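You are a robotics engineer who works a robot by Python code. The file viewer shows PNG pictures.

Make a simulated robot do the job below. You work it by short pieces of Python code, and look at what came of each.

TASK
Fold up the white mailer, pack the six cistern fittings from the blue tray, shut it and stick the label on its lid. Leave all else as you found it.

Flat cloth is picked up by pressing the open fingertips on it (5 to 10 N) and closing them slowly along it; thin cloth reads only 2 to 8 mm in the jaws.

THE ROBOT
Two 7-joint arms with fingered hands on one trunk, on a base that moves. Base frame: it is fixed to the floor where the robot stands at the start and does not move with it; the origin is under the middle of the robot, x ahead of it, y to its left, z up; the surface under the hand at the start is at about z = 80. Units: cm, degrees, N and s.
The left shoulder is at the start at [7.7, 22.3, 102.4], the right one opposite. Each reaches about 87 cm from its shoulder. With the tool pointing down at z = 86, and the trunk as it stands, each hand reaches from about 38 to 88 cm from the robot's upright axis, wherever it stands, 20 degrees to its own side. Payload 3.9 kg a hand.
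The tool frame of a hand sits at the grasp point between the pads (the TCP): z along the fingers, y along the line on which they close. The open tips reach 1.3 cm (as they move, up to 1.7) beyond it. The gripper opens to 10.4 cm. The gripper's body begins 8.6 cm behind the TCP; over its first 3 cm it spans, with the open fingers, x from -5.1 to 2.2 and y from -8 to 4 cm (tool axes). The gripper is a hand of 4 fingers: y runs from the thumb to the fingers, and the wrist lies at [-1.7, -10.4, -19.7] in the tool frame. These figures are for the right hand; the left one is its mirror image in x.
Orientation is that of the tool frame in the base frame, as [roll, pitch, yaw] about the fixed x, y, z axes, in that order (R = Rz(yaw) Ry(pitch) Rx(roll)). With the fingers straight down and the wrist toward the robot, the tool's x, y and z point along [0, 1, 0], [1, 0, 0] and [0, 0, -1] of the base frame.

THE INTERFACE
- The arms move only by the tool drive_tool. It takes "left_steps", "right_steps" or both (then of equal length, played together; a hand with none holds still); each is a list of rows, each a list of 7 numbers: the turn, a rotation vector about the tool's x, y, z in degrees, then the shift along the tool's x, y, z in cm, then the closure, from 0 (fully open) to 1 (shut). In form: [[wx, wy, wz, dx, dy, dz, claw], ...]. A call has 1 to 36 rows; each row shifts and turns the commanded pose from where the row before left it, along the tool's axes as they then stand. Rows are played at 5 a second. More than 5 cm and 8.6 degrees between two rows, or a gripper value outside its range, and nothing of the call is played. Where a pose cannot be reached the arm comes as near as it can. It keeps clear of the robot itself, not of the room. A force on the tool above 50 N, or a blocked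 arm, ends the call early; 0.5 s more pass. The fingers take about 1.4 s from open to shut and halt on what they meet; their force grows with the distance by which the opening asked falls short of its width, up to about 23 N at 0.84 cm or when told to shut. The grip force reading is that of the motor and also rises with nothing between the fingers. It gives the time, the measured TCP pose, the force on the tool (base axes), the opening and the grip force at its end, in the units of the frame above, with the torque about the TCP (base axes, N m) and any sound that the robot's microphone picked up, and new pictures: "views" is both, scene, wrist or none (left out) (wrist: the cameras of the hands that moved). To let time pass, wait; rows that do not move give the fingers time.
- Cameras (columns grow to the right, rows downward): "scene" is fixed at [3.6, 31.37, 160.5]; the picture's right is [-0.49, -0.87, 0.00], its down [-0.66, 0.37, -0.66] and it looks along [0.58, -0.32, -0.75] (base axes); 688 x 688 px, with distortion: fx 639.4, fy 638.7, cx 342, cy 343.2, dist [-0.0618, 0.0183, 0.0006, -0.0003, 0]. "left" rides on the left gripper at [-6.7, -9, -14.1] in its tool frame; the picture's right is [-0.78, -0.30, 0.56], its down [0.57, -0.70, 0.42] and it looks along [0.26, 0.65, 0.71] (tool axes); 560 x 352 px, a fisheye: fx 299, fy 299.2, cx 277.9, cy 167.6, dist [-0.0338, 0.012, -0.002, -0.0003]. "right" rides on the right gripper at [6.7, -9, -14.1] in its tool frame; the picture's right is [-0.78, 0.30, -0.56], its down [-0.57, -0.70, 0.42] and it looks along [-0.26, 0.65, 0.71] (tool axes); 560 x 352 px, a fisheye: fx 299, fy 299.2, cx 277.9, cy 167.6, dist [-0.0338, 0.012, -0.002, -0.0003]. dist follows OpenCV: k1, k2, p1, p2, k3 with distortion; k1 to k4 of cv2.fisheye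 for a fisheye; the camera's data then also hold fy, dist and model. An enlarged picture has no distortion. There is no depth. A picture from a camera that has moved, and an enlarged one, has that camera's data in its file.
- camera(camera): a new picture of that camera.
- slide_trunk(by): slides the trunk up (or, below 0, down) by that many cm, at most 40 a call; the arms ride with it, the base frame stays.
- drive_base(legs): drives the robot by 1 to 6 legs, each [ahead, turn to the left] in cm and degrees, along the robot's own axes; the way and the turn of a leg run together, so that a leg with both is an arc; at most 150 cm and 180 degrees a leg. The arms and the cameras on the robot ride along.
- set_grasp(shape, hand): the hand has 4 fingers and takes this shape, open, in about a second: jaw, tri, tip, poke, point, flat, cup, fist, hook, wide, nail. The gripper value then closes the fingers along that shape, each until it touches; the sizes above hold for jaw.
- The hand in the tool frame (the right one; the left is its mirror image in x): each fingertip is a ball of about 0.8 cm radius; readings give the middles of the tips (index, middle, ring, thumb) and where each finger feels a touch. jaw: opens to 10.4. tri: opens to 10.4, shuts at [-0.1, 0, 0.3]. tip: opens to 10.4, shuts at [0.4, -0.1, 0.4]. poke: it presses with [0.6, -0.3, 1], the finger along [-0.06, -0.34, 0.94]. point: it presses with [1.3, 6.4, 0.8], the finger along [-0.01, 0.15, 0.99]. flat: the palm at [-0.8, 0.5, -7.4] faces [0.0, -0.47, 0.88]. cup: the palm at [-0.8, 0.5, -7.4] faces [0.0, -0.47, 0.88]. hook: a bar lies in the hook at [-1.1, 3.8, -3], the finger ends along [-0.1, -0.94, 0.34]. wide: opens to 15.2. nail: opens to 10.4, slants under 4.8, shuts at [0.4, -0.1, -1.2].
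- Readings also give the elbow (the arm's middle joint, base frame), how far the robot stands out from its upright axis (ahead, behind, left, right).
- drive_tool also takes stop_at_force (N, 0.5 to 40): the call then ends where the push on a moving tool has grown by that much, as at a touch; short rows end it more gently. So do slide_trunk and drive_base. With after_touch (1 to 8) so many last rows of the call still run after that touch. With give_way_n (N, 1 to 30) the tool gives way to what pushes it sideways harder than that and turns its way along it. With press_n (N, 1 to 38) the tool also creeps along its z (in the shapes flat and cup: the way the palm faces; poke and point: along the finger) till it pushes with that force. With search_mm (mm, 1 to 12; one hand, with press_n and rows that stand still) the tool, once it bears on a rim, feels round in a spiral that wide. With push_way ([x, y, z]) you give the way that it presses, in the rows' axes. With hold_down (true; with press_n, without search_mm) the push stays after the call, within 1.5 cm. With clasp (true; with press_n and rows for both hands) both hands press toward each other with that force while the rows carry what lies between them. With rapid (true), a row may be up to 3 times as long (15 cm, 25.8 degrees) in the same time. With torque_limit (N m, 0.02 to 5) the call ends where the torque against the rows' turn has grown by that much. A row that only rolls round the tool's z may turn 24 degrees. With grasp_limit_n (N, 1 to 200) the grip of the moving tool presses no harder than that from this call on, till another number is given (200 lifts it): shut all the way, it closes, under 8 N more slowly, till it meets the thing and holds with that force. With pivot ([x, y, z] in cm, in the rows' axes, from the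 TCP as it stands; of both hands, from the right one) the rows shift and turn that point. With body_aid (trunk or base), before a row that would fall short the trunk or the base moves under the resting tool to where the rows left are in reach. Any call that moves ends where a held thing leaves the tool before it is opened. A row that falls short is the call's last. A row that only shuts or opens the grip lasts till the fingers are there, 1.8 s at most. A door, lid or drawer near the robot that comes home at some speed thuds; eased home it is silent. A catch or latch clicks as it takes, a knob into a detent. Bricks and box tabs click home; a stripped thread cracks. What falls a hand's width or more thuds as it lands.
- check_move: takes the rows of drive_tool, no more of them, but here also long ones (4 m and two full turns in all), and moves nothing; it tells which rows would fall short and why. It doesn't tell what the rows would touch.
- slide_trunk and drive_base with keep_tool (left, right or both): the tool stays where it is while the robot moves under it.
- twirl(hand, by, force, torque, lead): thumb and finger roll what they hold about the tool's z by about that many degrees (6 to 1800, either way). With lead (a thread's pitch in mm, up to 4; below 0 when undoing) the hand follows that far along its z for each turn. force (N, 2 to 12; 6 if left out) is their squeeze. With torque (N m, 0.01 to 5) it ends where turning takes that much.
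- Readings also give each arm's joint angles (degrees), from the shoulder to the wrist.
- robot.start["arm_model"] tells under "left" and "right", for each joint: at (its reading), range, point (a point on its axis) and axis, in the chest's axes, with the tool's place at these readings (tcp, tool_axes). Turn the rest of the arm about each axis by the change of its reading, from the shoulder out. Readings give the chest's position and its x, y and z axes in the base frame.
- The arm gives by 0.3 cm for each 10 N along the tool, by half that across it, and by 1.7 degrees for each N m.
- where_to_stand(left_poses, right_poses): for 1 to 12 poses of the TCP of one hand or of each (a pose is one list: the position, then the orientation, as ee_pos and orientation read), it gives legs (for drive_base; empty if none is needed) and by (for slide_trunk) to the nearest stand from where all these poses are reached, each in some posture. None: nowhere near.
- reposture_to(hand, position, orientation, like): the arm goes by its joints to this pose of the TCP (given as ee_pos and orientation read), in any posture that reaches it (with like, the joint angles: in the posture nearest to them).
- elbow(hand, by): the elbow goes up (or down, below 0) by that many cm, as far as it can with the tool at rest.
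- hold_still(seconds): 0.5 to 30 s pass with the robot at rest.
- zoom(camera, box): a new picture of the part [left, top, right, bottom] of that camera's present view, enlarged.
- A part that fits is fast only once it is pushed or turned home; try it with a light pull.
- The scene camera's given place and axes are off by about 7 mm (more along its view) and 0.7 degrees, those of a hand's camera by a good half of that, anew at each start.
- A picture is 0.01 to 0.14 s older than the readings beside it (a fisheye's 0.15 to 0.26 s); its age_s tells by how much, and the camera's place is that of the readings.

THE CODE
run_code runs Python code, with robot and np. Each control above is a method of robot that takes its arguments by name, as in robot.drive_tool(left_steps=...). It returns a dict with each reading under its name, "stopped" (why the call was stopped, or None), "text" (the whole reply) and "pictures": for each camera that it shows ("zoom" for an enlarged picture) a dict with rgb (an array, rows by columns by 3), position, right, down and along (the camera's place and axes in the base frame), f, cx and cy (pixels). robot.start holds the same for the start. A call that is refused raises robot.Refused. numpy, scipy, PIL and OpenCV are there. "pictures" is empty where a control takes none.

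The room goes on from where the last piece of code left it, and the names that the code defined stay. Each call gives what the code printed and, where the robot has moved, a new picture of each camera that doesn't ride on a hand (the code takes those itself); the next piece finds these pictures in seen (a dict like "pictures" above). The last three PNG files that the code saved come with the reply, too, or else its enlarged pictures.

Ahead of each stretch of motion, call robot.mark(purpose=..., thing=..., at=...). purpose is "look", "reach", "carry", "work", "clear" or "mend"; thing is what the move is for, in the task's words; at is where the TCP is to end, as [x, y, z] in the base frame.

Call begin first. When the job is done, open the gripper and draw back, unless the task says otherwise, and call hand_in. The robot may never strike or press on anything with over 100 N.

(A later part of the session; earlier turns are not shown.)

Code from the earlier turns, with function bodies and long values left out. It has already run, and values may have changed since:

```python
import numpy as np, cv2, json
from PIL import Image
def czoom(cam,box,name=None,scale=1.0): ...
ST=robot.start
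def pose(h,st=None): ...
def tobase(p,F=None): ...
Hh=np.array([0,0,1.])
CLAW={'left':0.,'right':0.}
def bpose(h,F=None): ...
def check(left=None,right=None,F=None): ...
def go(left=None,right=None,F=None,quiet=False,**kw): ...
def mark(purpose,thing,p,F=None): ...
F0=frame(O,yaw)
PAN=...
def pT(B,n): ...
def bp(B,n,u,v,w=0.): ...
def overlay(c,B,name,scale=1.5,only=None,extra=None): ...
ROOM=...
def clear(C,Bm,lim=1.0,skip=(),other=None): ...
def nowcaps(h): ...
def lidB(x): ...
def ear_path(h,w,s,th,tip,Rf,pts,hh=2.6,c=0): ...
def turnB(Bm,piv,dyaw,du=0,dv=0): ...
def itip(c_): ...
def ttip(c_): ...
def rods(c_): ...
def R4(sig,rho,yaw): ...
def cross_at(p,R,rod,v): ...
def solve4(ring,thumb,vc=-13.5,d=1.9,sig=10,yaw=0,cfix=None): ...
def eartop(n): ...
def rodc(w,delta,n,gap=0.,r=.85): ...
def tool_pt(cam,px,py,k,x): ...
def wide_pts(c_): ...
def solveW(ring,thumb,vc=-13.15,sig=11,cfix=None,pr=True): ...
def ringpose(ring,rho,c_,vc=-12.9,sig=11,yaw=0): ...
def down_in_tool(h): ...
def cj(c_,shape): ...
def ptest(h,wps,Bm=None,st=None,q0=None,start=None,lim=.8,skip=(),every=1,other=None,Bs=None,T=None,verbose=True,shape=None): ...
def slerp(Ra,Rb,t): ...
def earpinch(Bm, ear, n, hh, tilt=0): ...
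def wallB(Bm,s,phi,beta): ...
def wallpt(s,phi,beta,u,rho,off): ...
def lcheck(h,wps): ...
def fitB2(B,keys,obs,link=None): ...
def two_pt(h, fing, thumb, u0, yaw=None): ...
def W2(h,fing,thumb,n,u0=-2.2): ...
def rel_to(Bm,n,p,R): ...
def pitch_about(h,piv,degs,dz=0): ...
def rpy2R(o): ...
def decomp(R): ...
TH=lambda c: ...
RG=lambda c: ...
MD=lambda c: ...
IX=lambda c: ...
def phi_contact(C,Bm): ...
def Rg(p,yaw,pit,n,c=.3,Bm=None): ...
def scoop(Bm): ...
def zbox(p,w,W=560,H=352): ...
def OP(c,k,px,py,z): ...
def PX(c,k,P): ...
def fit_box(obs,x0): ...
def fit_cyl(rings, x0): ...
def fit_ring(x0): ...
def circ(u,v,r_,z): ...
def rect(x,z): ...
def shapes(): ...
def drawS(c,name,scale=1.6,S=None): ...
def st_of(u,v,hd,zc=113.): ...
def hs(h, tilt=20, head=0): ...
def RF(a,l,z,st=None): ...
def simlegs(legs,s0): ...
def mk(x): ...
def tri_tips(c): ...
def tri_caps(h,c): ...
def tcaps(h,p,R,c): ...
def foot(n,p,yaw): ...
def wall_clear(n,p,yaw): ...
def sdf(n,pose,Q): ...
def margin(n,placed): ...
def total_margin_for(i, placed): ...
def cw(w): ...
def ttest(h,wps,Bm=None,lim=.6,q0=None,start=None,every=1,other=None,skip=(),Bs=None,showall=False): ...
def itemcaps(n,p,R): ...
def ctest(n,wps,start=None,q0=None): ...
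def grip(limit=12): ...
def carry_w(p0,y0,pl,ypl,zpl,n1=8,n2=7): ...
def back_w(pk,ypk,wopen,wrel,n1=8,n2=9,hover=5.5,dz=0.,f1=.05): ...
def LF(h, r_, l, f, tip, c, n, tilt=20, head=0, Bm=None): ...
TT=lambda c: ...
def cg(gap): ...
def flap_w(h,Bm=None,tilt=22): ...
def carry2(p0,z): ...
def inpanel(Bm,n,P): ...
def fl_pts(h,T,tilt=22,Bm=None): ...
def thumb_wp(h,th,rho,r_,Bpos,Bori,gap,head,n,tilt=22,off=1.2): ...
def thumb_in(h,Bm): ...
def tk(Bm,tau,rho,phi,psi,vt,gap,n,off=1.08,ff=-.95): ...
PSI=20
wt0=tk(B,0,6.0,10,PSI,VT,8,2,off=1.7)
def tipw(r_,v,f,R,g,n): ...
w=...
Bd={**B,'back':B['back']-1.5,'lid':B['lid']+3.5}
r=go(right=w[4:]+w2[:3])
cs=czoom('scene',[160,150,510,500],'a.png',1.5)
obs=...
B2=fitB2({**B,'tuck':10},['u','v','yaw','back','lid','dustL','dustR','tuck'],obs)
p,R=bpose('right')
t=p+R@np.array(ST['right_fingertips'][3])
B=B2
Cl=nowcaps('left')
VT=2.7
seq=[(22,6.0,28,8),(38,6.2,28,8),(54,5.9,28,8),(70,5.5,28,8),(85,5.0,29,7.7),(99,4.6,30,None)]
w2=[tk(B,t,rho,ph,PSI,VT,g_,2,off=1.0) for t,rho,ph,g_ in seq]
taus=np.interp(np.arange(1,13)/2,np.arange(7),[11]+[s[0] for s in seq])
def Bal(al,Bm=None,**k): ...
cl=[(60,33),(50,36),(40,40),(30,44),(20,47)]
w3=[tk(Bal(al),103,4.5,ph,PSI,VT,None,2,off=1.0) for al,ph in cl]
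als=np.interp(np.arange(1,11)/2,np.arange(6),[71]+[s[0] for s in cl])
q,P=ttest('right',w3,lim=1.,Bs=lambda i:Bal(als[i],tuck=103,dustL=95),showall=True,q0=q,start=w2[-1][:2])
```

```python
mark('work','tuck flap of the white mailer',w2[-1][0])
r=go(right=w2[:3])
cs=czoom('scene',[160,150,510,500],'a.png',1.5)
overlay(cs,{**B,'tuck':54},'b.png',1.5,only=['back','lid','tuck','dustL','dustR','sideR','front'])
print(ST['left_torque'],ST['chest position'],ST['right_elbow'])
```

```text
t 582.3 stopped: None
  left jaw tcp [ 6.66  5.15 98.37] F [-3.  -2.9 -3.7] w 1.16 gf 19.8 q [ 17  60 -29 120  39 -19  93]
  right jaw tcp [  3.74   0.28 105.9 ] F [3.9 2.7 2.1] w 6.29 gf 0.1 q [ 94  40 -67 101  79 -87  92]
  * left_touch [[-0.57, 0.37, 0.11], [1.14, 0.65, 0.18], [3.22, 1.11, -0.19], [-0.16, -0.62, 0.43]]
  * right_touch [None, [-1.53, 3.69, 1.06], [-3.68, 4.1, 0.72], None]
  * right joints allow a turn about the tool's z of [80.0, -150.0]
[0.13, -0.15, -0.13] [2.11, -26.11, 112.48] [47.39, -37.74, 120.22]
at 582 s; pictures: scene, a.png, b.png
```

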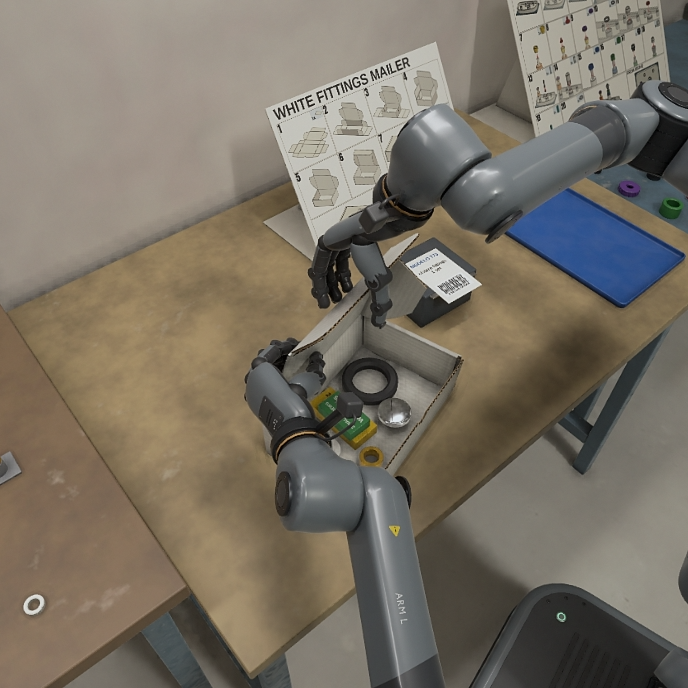

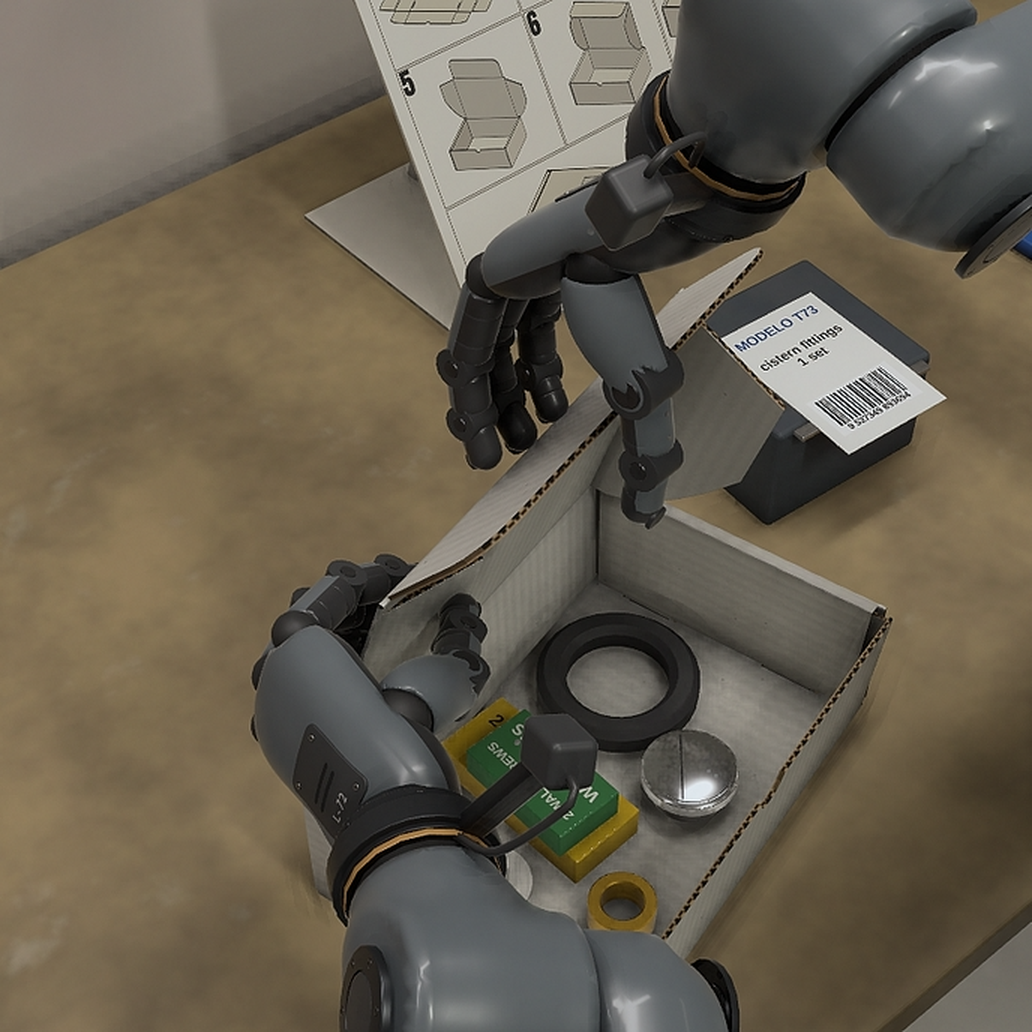

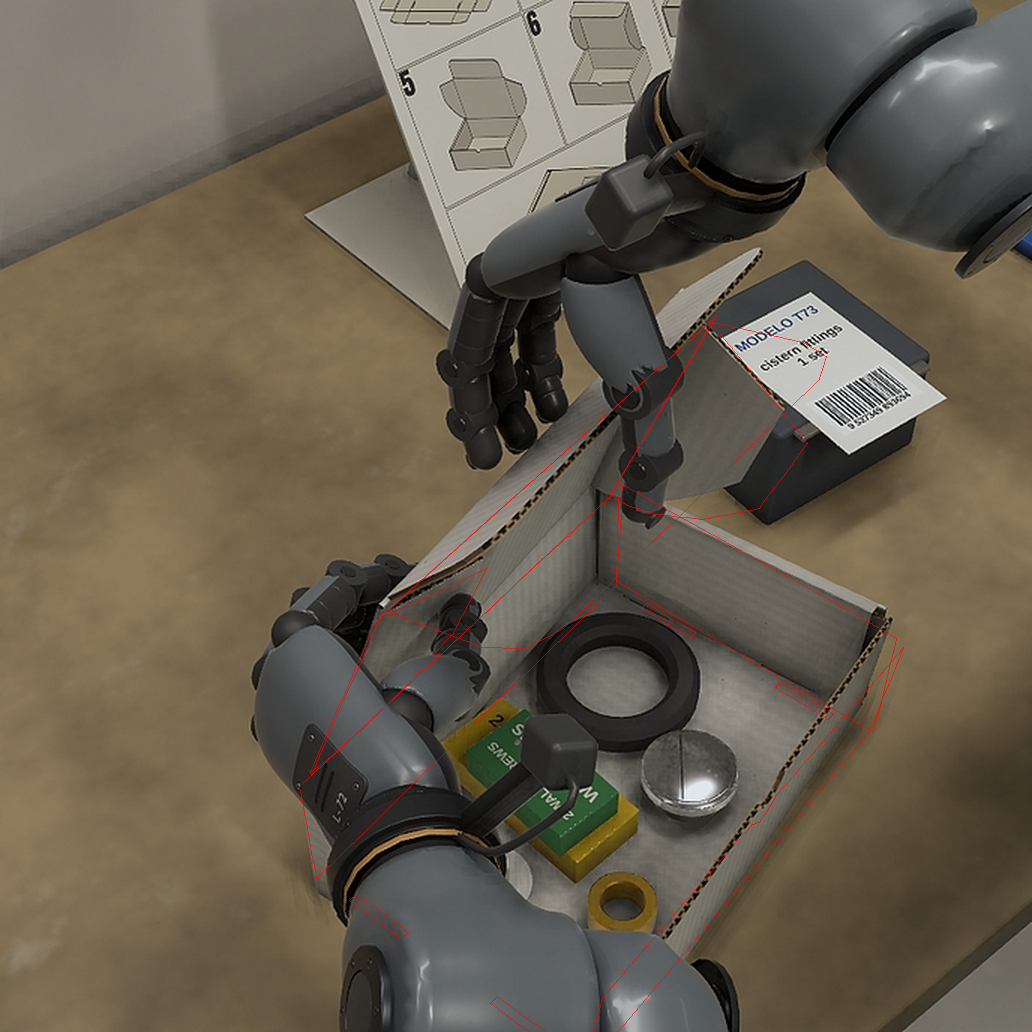

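```python
obs=[(cs,1.5,'lid',32.7,11.72,385,604),(cs,1.5,'dustR',29.6,-18.6,784,405),(cs,1.5,'dustR',23.4,-18.6,738,482),(cs,1.5,'front',-16.28,-12.5,891,618),(cs,1.5,'base',8.42,-11.9,597,581),(cs,1.5,'lid',16.3,-11.72,592,488),(cs,1.5,'tuck',40,-9,761,250),(cs,1.5,'tuck',39.3,10.6,470,565),(cs,1.5,'sideL',8.55,12.8,320,892),(cs,1.5,'lid',32.7,-11.72,684,289)]
B2=fitB2({**B,'tuck':25},['u','v','yaw','back','lid','dustR','tuck'],obs); print(thumb_in('left',B2))
p,R=bpose('right')
for t in ST['right_fingertips']: print(np.round(inpanel(B2,'tuck',p+R@np.array(t))-[32.6,0,0],2))
print(np.round(R,2)); print(np.round(w2[2][1],2))
overlay(cs,B2,'b.png',1.5,only=['back','lid','tuck','dustL','dustR','sideR','front','sideL'])
rr=robot.camera(camera='right'); Image.fromarray(rr['pictures']['right']['rgb']).resize((1120,704),Image.LANCZOS).save('c.png')
print(r['text'])
```

```text
{'u': 3.35, 'v': -2.73, 'yaw': 16.28, 'back': 87.97, 'lid': 17.99, 'dustR': 85.36, 'tuck': 23.61} res [ 3.7  2.1  2.4  2.1  4.   0.9  8.7 11.6  0.8  1.1]
[[11.52 -5.35 -0.61]
 [ 9.79 -4.75 -0.69]
 [ 7.99 -3.62 -0.77]
 [11.1  -5.57  1.55]]
[ 0.26  3.17 -1.42]
[ 0.18  1.14 -0.84]
[ 0.27 -1.05 -0.74]
[6.62 3.61 3.56]
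[[-0.07  0.97 -0.25]
 [ 0.98  0.11  0.15]
 [ 0.17 -0.23 -0.96]]
[[-0.14  0.97 -0.21]
 [ 0.93  0.2   0.31]
 [ 0.34 -0.15 -0.93]]
time_s: 582.3
left_ee_pos: [52.6, 9.2, 98.37]
left_orientation: [160.5, 68.2, 107.4]
left_force: [-2.4, -3.4, -3.7]
left_torque: [0.13, -0.15, -0.13]
left_grip_width: 1.16
left_finger_force: 19.8
left_shape: jaw
left_fingertips: [[-0.77, 0.77, 0.1], [1.0, 1.2, 0.23], [3.04, 1.72, -0.1], [-0.05, -1.31, 0.29]]
left_touch: [[-0.57, 0.37, 0.11], [1.14, 0.65, 0.18], [3.22, 1.11, -0.19], [-0.16, -0.62, 0.43]]
left_joint angles: [16.7, 59.8, -29.0, 120.3, 39.1, -18.6, 93.2]
left_elbow: [-2.22, 22.31, 98.02]
right_ee_pos: [50.62, 3.88, 105.9]
right_orientation: [-166.2, -10.0, 104.7]
right_force: [3.3, 3.4, 2.1]
right_torque: [0.03, -0.21, 0.2]
right_grip_width: 6.29
right_finger_force: 0.1
right_shape: jaw
right_fingertips: [[0.99, 3.93, 0.39], [-1.12, 3.98, 0.44], [-3.26, 4.21, -0.01], [0.07, -4.11, 0.39]]
right_touch: [-, [-1.53, 3.69, 1.06], [-3.68, 4.1, 0.72], -]
right_joint angles: [94.3, 40.5, -67.2, 100.9, 78.7, -86.9, 92.3]
right_elbow: [47.39, -37.74, 120.22]
right joints allow a turn about the tool's z of: [80.0, -150.0]
trunk travel left (down, up): [-57.9, 36.1]
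robot x, y, heading: [2.12, -26.48, 24.5]
stands out: [65.5, 23.7, 54.0, 35.0]
chest position: [2.11, -26.11, 112.48]
chest axes: [[0.9092, 0.4164, -0.0007], [-0.4164, 0.9092, -0.0002], [0.0005, 0.0004, 1.0]]
at 582 s; pictures: b.png, c.png
```

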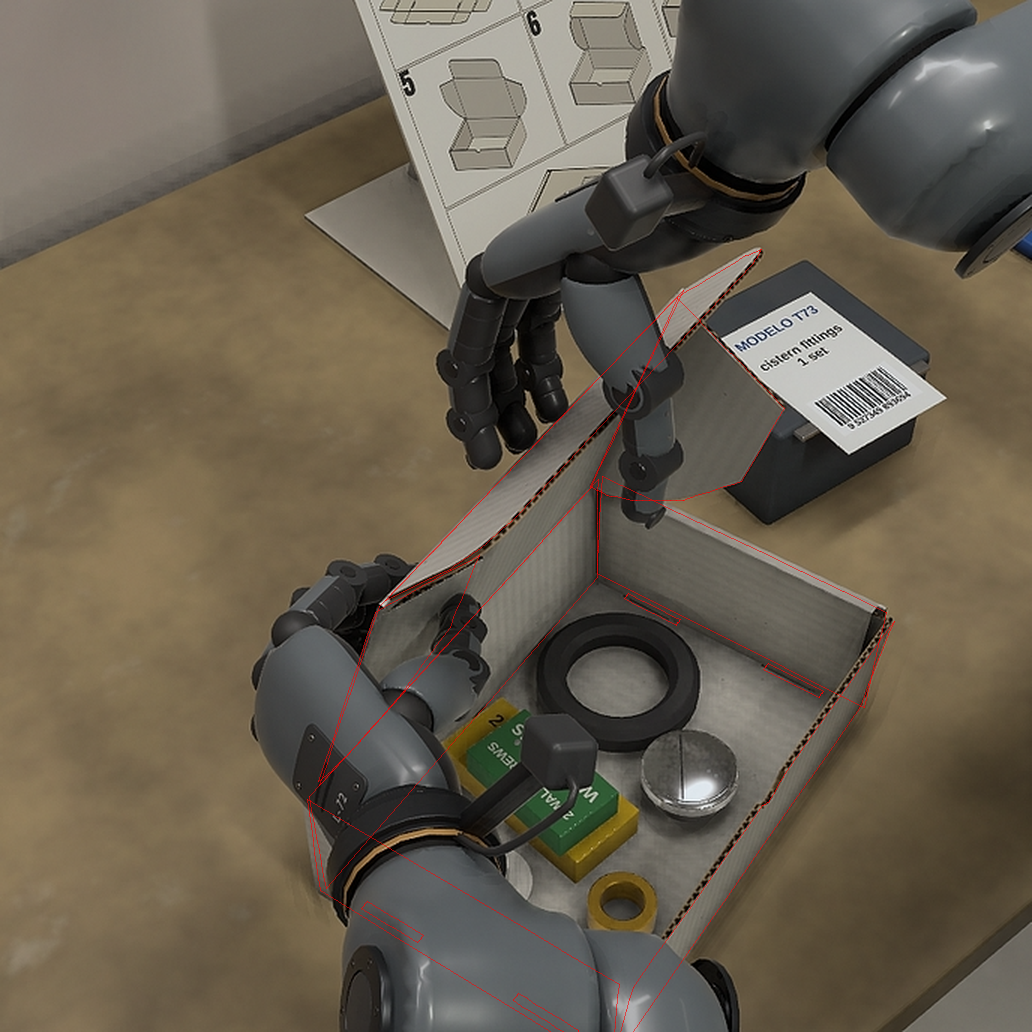

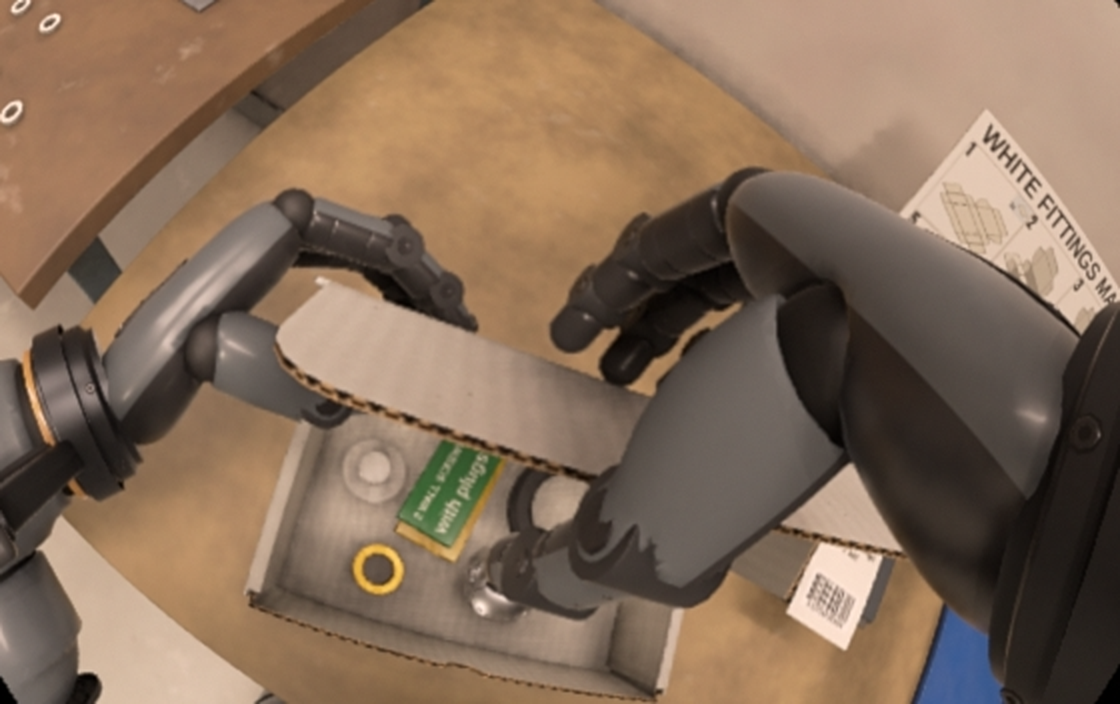

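```python
c=rr['pictures']['right']; print([k for k in rr.keys()]); print(rr['text'][:600])
pb,Rb_=pose('right')
print(np.round(Rb_.T@(np.array(c['position'])-pb),2),np.round(Rb_.T@np.array(c['along']),2),np.round(Rb_.T@np.array(c['right']),2))
```

```text
['stopped', 'text', 'taken', 'pictures']
taken
[  6.57  -9.16 -14.14] [-0.27  0.65  0.72] [-0.78  0.3  -0.56]
at 582 s; pictures: none, as the robot has not moved
```

```python
rc=robot.check_move(right_steps=[[0,0,0,0,0,0,CLAW['right']]]); print(rc['text'])
pb,Rb_=pose('right'); print(np.round([pb+Rb_@np.array(t) for t in ST['right_fingertips']],1))
pp=tobase(w2[2][0],F0); RR=F0[1]@w2[2][1]; print(np.round([pp+RR@np.array(t) for t in ST['right_fingertips']],1))
rc=robot.check_move(left_steps=[[0,0,0,0,0,0,CLAW['left']]]); print(rc['text'])
pb,Rb_=pose('left'); print(np.round([pb+Rb_@np.array(t) for t in ST['left_fingertips']],1))
```

```text
every row is in reach
right fingertips at the last pose, as now bent (base frame): [[53.7, 5.8, 104.7], [54.3, 3.8, 104.3], [55.1, 1.7, 104.3], [46.6, 2.6, 106.6]]
[[ 53.9   6.  104.8]
 [ 54.5   4.  104.3]
 [ 55.3   2.  104.4]
 [ 46.7   2.8 106.5]]
[[ 54.3   6.8 105. ]
 [ 55.    5.  104.2]
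 [ 56.    3.1 103.9]
 [ 47.2   3.  105.9]]
every row is in reach
left fingertips at the last pose, as now bent (base frame): [[53.4, 9.4, 99.6], [53.5, 10.3, 97.8], [53.5, 11.5, 96.1], [51.7, 8.4, 98.5]]
[[53.4  9.3 99.1]
 [53.6 10.1 97.5]
 [53.6 11.3 95.8]
 [51.7  8.2 98.2]]
at 582 s; pictures: scene
```

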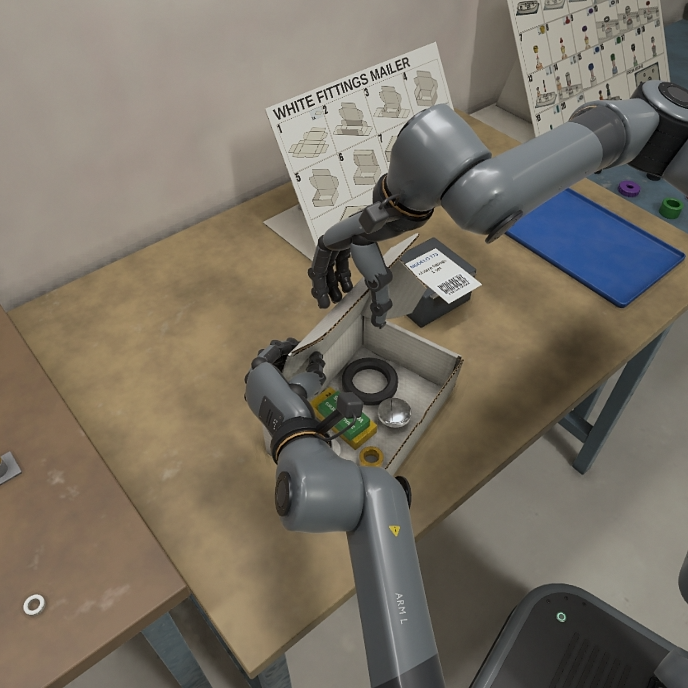

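```python
B=B2; Cl=nowcaps('left'); VT=3.2; PSI=15
pr,Rr=bpose('right')
Bs_={**B,'lid':B['lid']-3}
wt0=tk(Bs_,23,5.9,24,PSI,VT,8,2,off=1.9); Rt=wt0[1]
def tipk(Bm,rho,v,w_,R,g,n):
    c=cg(g); return (bp(Bm,'tuck',32.6+rho,v,w_)-R@TT(c),R,c,n)
w=[tipk(B,9.0,3.5,1.8,slerp(Rr,Rt,.4),8,2),tipk(Bs_,9.0,3.3,-1.3,slerp(Rr,Rt,.8),8,2),tipk(Bs_,7.6,3.2,-2.1,Rt,8,1),wt0]
q,P=ttest('right',w,lim=1.3,other=Cl,Bs=lambda i:B if i<2 else Bs_,showall=True)
check(right=w)
```

```text
0 [  3.6   0.4 107.4] [104  44 -76 101  87 -78  92]  | ringT/tuck:0.6 midT/tuck:0.8 ringT/lid:1.2 midT/lid:1.3 th2/tuck:1.3 thT/tuck:1.3
1 [  3.5   0.5 108.8] [108  46 -79 101  90 -75  90]  | 
2 [  4.8   1.  110.4] [110  45 -80  97  93 -73  85]  | 
3 [  7.    1.6 111.3] [109  43 -80  91  93 -72  80]  | thT/tuck:1.1
4 [  8.4   2.  110.7] [108  42 -79  88  93 -71  76]  | thT/tuck:1.2
5 [  8.9   2.2 110. ] [107  41 -79  88  92 -70  76]  | thT/tuck:1.2
6 [  9.3   2.3 109.2] [106  41 -79  87  91 -70  76]  | thT/tuck:1.0
rows 7 end q [106  41 -79  87  91 -70  76] max dq 6
right 7 rows; max step 2.41 max turn 2.03
every row is in reach
right fingertips at the last pose, as now bent (base frame): [[58.5, 9.3, 108.2], [59.4, 7.5, 107.6], [60.5, 5.6, 107.4], [51.9, 4.9, 109.7]]
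at 582 s; pictures: scene
```

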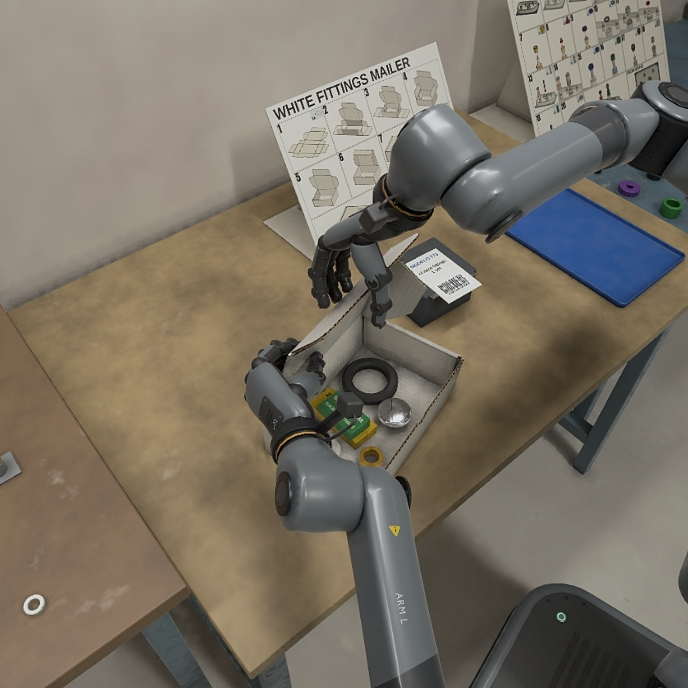

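```python
w[1]=tipk(Bs_,9.2,3.3,-1.6,slerp(Rr,Rt,.8),8,2)
mark('mend','tuck flap of the white mailer',wt0[0])
r=go(right=w[:2])
cs=czoom('scene',[160,150,510,500],'a.png',1.5)
overlay(cs,Bs_,'b.png',1.5,only=['back','lid','tuck','dustL','dustR','sideR','front'])
print(ST['left_torque'],ST['chest position'],ST['right_elbow']); print(np.round(bpose('right')[1]-w[1][1],2))
```

```text
t 583.7 stopped: None
  left jaw tcp [ 6.61  5.52 98.67] F [-0.5  0.7 -0.3] w 1.04 gf 14.1 q [ 17  60 -29 120  39 -19  94]
  right jaw tcp [  6.94   1.6  111.49] F [0.4 0.3 0.6] w 6.29 gf 0.1 q [ 97  38 -63  90  82 -84  79]
  * left_touch [[-0.75, 0.57, 0.26], [1.1, 0.6, 0.19], None, [-0.12, -0.6, 0.37]]
  * right joints allow a turn about the tool's z of [70.0, -120.0]
[0.01, 0.03, -0.05] [2.2, -26.22, 112.66] [46.92, -36.2, 121.47]
[[ 0.   -0.   -0.01]
 [ 0.    0.   -0.  ]
 [-0.   -0.01  0.  ]]
at 584 s; pictures: scene, a.png, b.png
```

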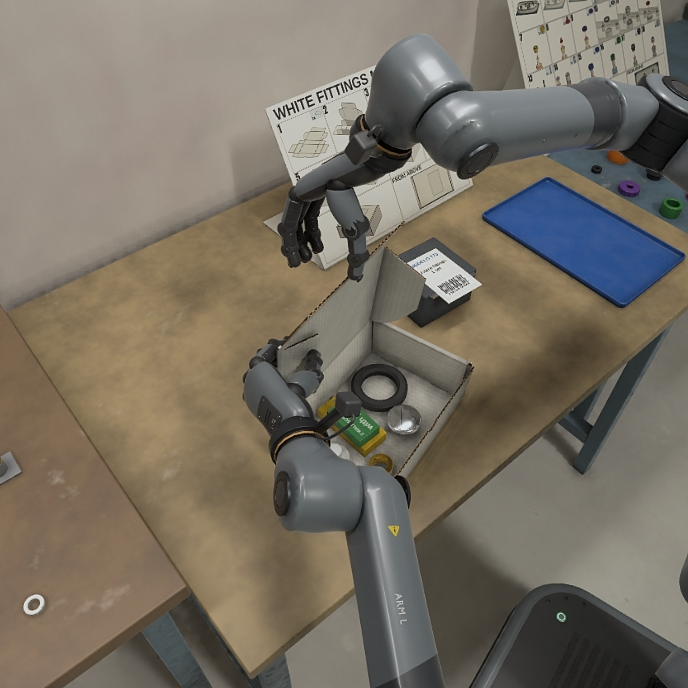

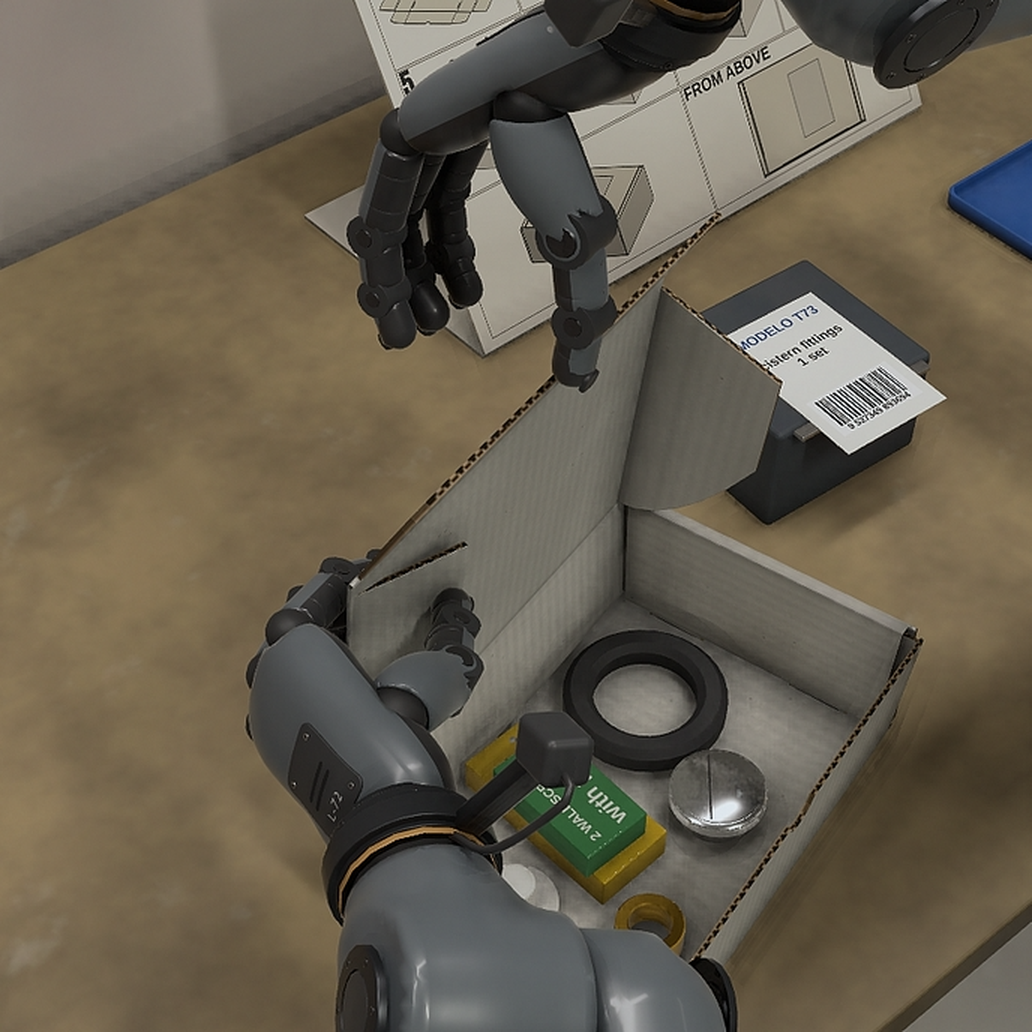

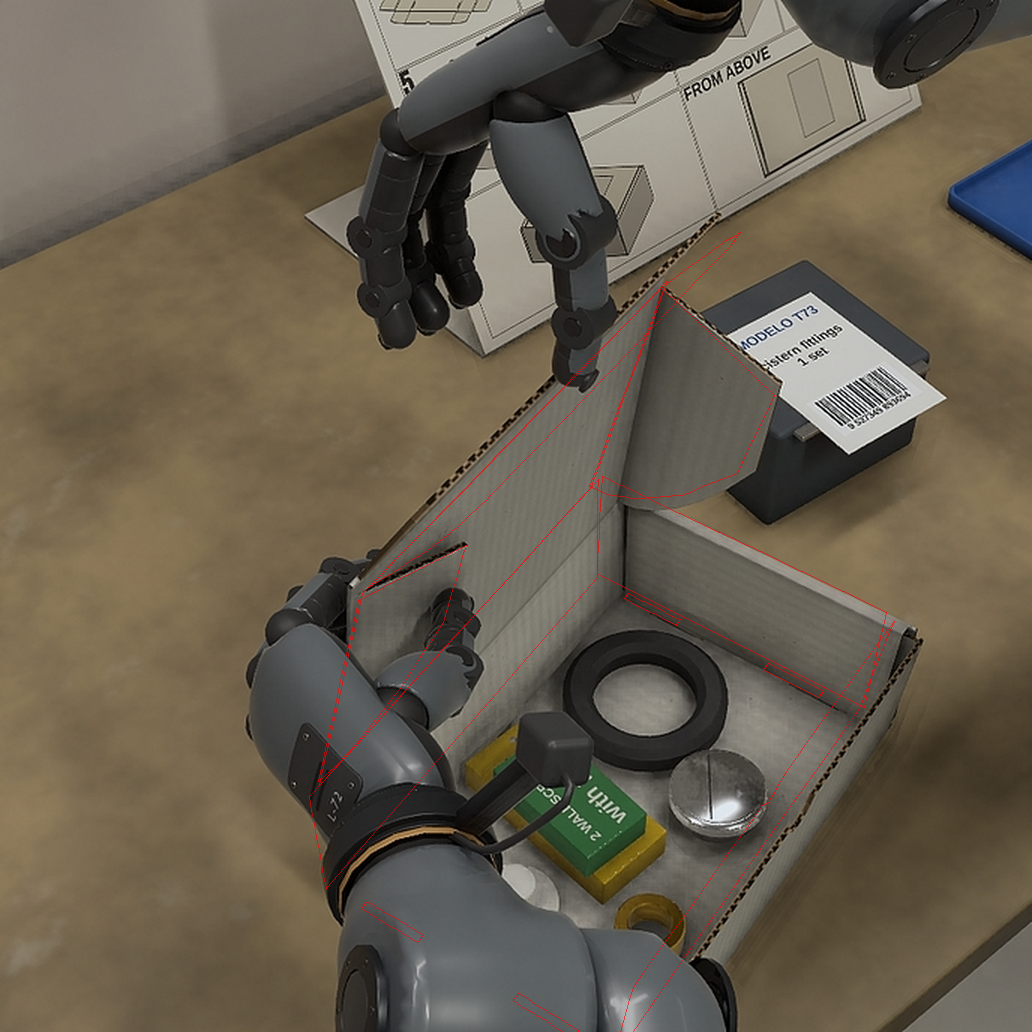

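```python
obs=[(cs,1.5,'lid',32.7,11.72,354,584),(cs,1.5,'dustR',29.6,-18.6,780,383),(cs,1.5,'dustR',23.4,-18.6,756,472),(cs,1.5,'front',-16.28,-12.5,921,641),(cs,1.5,'base',8.42,-11.9,623,597),(cs,1.5,'lid',16.3,-11.72,619,502),(cs,1.5,'tuck',39.7,-9.8,719,213),(cs,1.5,'dustL',29.6,18.6,467,545),(cs,1.5,'dustR',32.1,-11.72,662,288)]
B=fitB2({**B,'tuck':15},['u','v','yaw','back','lid','dustR','tuck','dustL'],obs); print(thumb_in('left',B))
p,R=bpose('right')
for t in ST['right_fingertips']: print(np.round(inpanel(B,'tuck',p+R@np.array(t))-[32.6,0,0],2))
Cl=nowcaps('left')
def leanB(Bm,d):
    # lid leaned by d about the left pinch, the box sliding back
    Rb,_=pT(Bm,'base'); b={**Bm,'lid':Bm['lid']+d}; s=(bp(Bm,'lid',26.9,6.3)-bp(b,'lid',26.9,6.3))@Rb[:,0]
    return {**b,'u':b['u']+s*Rb[0,0],'v':b['v']+s*Rb[1,0]}
Bl=leanB(B,6)
wt0=tk(B,B['tuck'],5.7,17,PSI,VT,8,2,off=1.7); Rt=wt0[1]
w=[tipk(B,9.0,3.2,-1.6,slerp(R,Rt,.5),8,2),tipk(B,7.3,3.2,-2.0,Rt,8,1),wt0]
seq=[(27,5.6,22,8),(42,5.6,24,8),(57,5.5,26,8)]
w2=[tk(Bl,t,rho,ph,PSI,VT,g_,2,off=1.0) for t,rho,ph,g_ in seq]
taus=[B['tuck']]*5+[20,27,35,42,50,57]
q,P=ttest('right',w+w2,lim=1.3,other=Cl,Bs=lambda i:{**(B if i<5 else Bl),'tuck':taus[i]},showall=True)
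```

```text
{'u': 1.69, 'v': -3.04, 'yaw': 15.45, 'back': 87.56, 'lid': 8.75, 'dustR': 86.08, 'tuck': 21.79, 'dustL': 170.55} res [1.2 1.5 0.4 2.6 3.2 0.4 1.3 1.2 2.3]
[[11.5  -5.11 -0.57]
 [ 9.79 -4.39 -0.7 ]
 [ 8.09 -3.28 -0.8 ]
 [10.92 -5.28  1.5 ]]
[ 4.07  4.06 -5.77]
[ 3.63  2.03 -5.41]
[ 3.51 -0.25 -5.32]
[9.13 3.31 0.5 ]
0 [  7.8   1.8 112. ] [104  40 -72  88  89 -78  77]  | thT/tuck:1.0
1 [  8.7   2.1 112.3] [107  40 -76  85  92 -75  76]  | 
2 [  9.8   2.5 111. ] [106  40 -78  84  91 -72  75]  | thT/tuck:1.1
3 [ 10.1   2.6 110.2] [106  39 -78  84  91 -71  75]  | thT/tuck:1.0
4 [ 10.2   2.6 109.5] [105  39 -79  84  90 -70  75]  | thT/tuck:0.8
5 [  9.4   2.3 108.9] [105  41 -79  88  89 -70  78]  | thT/tuck:0.8
6 [  8.2   2.  108.4] [105  43 -79  93  87 -69  80]  | thT/tuck:0.1
7 [  7.5   1.8 107.9] [105  43 -80  94  88 -69  81]  | thT/tuck:0.1
8 [  7.    1.7 107.4] [104  43 -80  95  89 -69  81]  | thT/tuck:0.1
9 [  6.6   1.6 106.7] [104  43 -80  95  89 -69  82]  | thT/tuck:0.1
10 [  6.2   1.5 106.1] [103  43 -80  96  89 -69  82]  | thT/tuck:0.1
rows 11 end q [103  43 -80  96  89 -69  82] max dq 4
at 584 s; pictures: none, as the robot has not moved
```

```python
pl,Rl_=bpose('left')
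wl=[(pl-Hh*.5,Rl_,1,3)]
mark('work','tuck flap of the white mailer',w2[-1][0])
r=go(left=wl,right=w+w2)
cs=czoom('scene',[160,150,510,500],'a.png',1.5)
overlay(cs,{**Bl,'tuck':57},'b.png',1.5,only=['back','lid','tuck','dustL','dustR','sideR','front'])
print(ST['left_torque'],ST['chest position'],ST['right_elbow']); print(np.round(bpose('right')[1]-w2[-1][1],2))
```

```text
t 586.4 stopped: None
  left jaw tcp [ 6.48  5.27 98.43] F [-5.7 -0.9  2.6] w 0.96 gf 20.0 q [ 16  60 -29 120  39 -18  93]
  right jaw tcp [  6.07   1.28 106.32] F [2.6 1.5 3.5] w 6.42 gf 0.0 q [ 91  40 -65  95  79 -80  81]
  * left_touch [[-0.58, 0.2, 0.1], [1.19, 0.64, 0.17], [3.2, 1.15, -0.13], [0.08, -0.93, 0.45]]
  * right_touch [None, None, None, [-0.57, -4.55, 1.24]]
  * left joints allow a turn about the tool's z of [340.0, -160.0]
  * right joints allow a turn about the tool's z of [80.0, -120.0]
[0.06, -0.1, -0.13] [1.94, -26.12, 112.67] [47.59, -37.66, 119.43]
[[ 0.01  0.    0.  ]
 [ 0.   -0.01  0.  ]
 [ 0.    0.   -0.  ]]
at 586 s; pictures: scene, a.png, b.png
```

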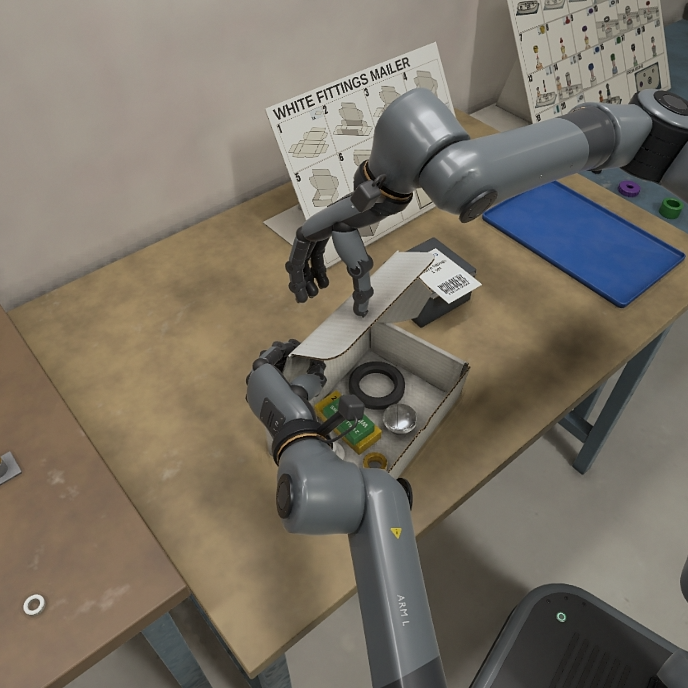

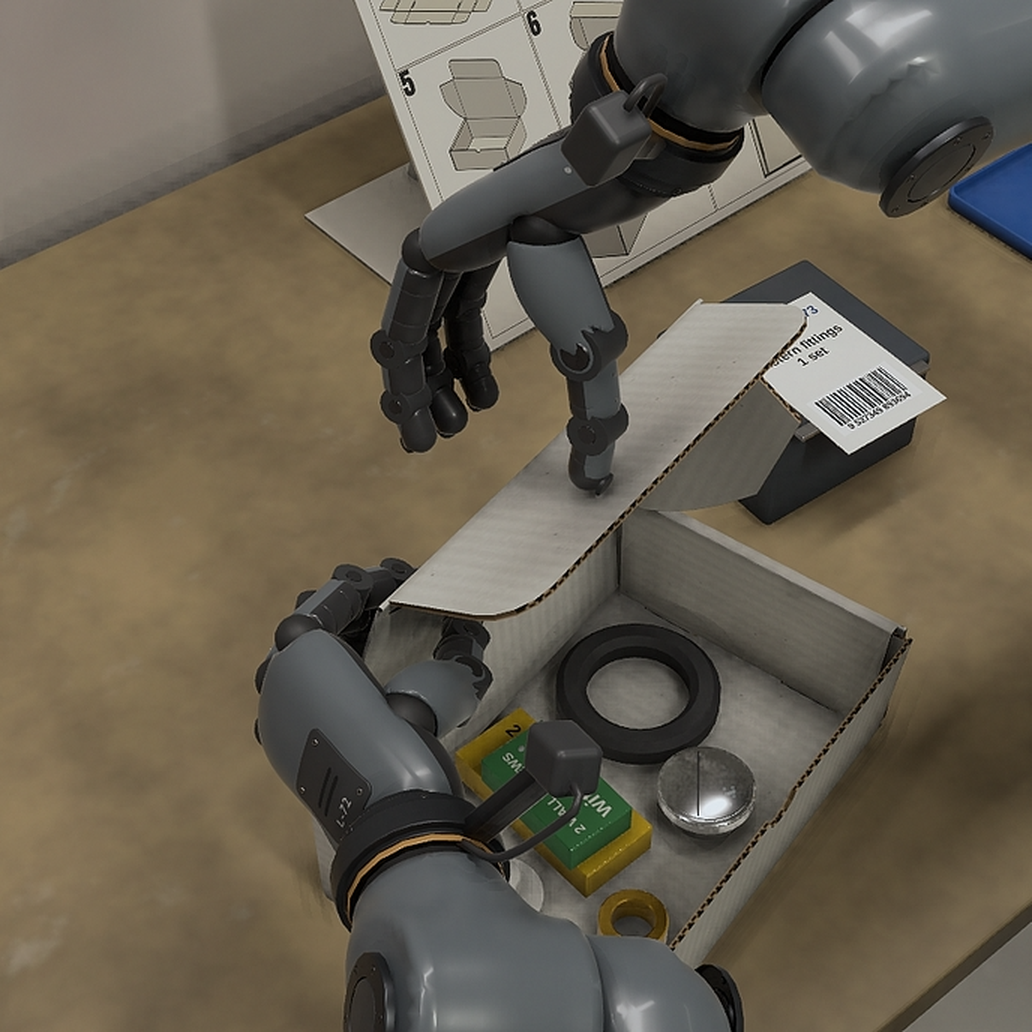

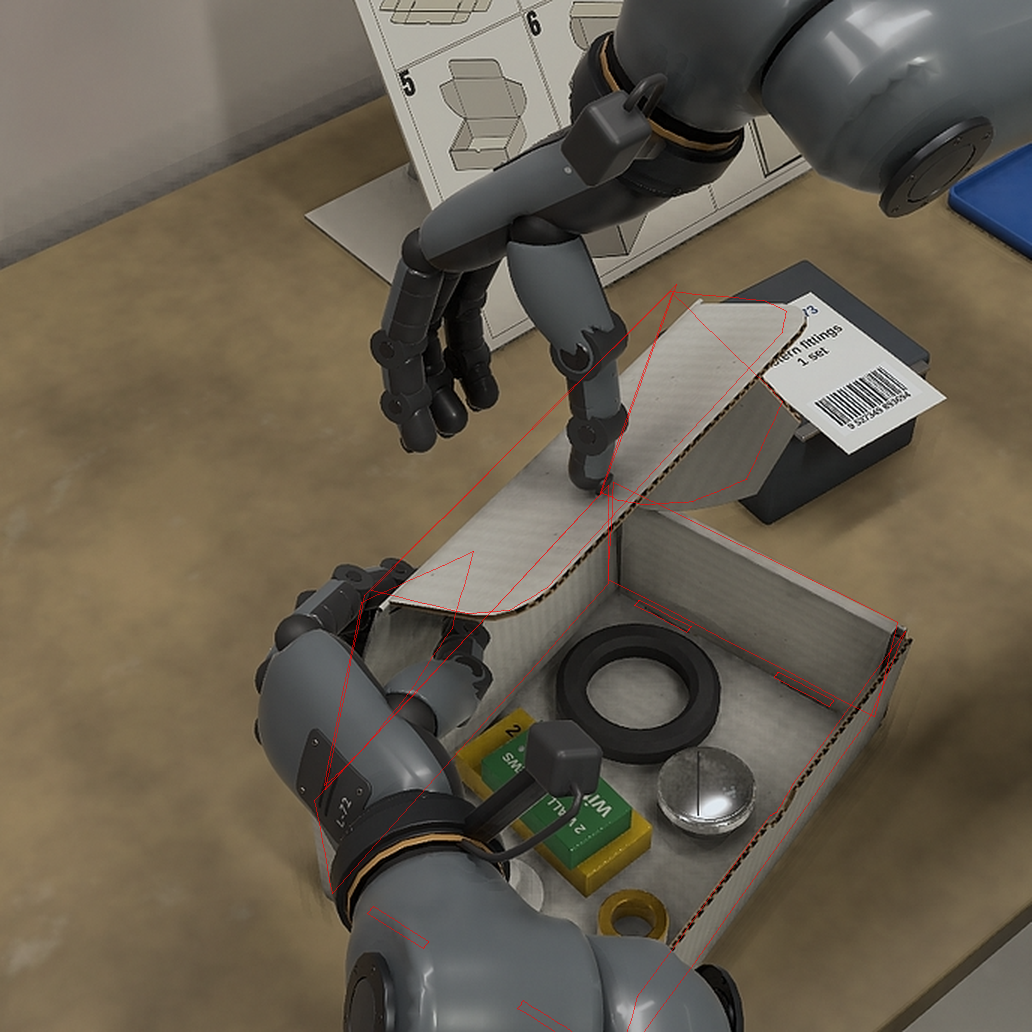

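```python
obs=[(cs,1.5,'lid',32.7,11.72,385,606),(cs,1.5,'dustR',29.6,-18.6,802,420),(cs,1.5,'dustR',23.4,-18.6,757,494),(cs,1.5,'front',-16.28,-12.5,911,640),(cs,1.5,'base',8.42,-11.9,619,589),(cs,1.5,'lid',32.7,-11.72,699,302),(cs,1.5,'tuck',37.7,11.25,497,616),(cs,1.5,'tuck',40,9,551,592),(cs,1.5,'tuck',37.7,-11.25,783,304),(cs,1.5,'sideL',8.55,12.8,325,893)]
B=fitB2({**B,'tuck':48},['u','v','yaw','back','lid','dustR','tuck'],obs); print(thumb_in('left',B))
p,R=bpose('right')
for t in ST['right_fingertips']: print(np.round(inpanel(B,'tuck',p+R@np.array(t))-[32.6,0,0],2))
Cl=nowcaps('left')
Bl=leanB(B,-1.5)
seq=[(60,5.2,29,8),(74,5.1,29,8),(87,4.9,30,7.8),(99,4.6,30,None)]
w2=[tk(B if i<1 else Bl,t,rho,ph,PSI,VT,g_,2,off=1.0) for i,(t,rho,ph,g_) in enumerate(seq)]
taus=np.interp(np.arange(1,9)/2,np.arange(5),[B['tuck']]+[s[0] for s in seq])
q,P=ttest('right',w2,lim=1.3,other=Cl,Bs=lambda i:{**Bl,'tuck':taus[i]},showall=True)
for tau in [95,100,105]: print(tau,clear(Cl,{**Bl,'tuck':tau},2,skip=[k for k in list(PAN)+list(ROOM) if k!='tuck']))
print([round(12.03-10.4*x[2],2) for x in w2])
```

```text
{'u': 2.47, 'v': -2.86, 'yaw': 14.28, 'back': 85.82, 'lid': 20.25, 'dustR': 86.16, 'tuck': 47.64} res [1.6 0.8 0.9 1.7 4.8 2.2 9.9 6.9 2.1 3. ]
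[[11.54 -5.22 -0.8 ]
 [ 9.7  -4.43 -0.98]
 [ 7.98 -3.36 -0.86]
 [10.86 -5.22  1.33]]
[-2.72  4.24 -3.18]
[-2.93  2.21 -2.62]
[-3.05 -0.06 -2.47]
[ 5.07  3.21 -1.24]
0 [  5.5   1.2 105.7] [ 97  43 -73  98  83 -74  84]  | thT/tuck:-0.1
1 [  5.2   1.1 105.2] [ 99  44 -77 100  84 -71  86]  | thT/tuck:-0.2
2 [  5.1   1.1 104.6] [101  45 -79 100  86 -70  86]  | thT/tuck:-0.1
3 [  5.    1.  104.1] [101  44 -80  99  87 -69  86]  | thT/tuck:0.1 ringT/lid:1.2 midT/lid:1.2
4 [  5.    1.  103.5] [101  44 -80  99  87 -69  85]  | thT/tuck:0.1 ringT/lid:0.9 midT/lid:1.0
5 [  5.    1.  102.9] [100  44 -81  99  87 -68  85]  | thT/tuck:0.1 ringT/lid:0.7 midT/lid:0.8 idxT/OTHER:0.9 idxT/lid:1.1
6 [  5.    1.  102.5] [100  44 -81  99  87 -68  86]  | thT/tuck:0.1 ringT/lid:0.4 midT/lid:0.5 idxT/OTHER:0.6 idxT/lid:0.8
7 [  5.    1.  102.1] [100  44 -81 100  86 -68  86]  | ringT/lid:0.0 thT/tuck:0.1 midT/lid:0.1 idxT/OTHER:0.4 idxT/lid:0.4
rows 8 end q [100  44 -81 100  86 -68  86] max dq 4
95 th1/tuck:1.0 th2/tuck:1.7
100 th1/tuck:0.6 th2/tuck:1.3
105 th1/tuck:0.2 th2/tuck:0.9
[8.0, 8.0, 7.8, 6.88]
at 586 s; pictures: none, as the robot has not moved
```

```python
w2[-1]=tk(Bl,98,4.7,30,PSI,2.9,None,2,off=1.08)
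r=go(right=w2)
cs=czoom('scene',[160,150,510,500],'a.png',1.5)
overlay(cs,{**Bl,'tuck':98},'b.png',1.5,only=['back','lid','tuck','dustL','dustR','sideR','front'])
print(ST['left_torque'],ST['chest position'],ST['right_elbow']); print(np.round(bpose('right')[1]-w2[-1][1],2))
```

```text
t 588.5 stopped: None
  left jaw tcp [ 6.55  5.25 98.26] F [-2.2 -2.7  1.3] w 0.94 gf 20.2 q [ 16  59 -29 120  39 -18  93]
  right jaw tcp [  4.98   0.76 102.18] F [0.2 1.5 4.3] w 5.48 gf 0.0 q [ 88  41 -67  99  77 -78  84]
  * left_touch [[-0.54, 0.21, 0.1], [1.22, 0.71, 0.12], [3.15, 1.18, -0.06], [-0.03, -0.81, 0.43]]
  * right_touch [None, None, None, [-0.12, -3.52, 0.98]]
  * right joints allow a turn about the tool's z of [90.0, -130.0]
[0.08, -0.17, -0.2] [2.06, -26.41, 112.95] [48.06, -38.6, 117.39]
[[-0.   -0.   -0.01]
 [-0.    0.    0.  ]
 [ 0.   -0.01  0.  ]]
at 588 s; pictures: scene, a.png, b.png
```

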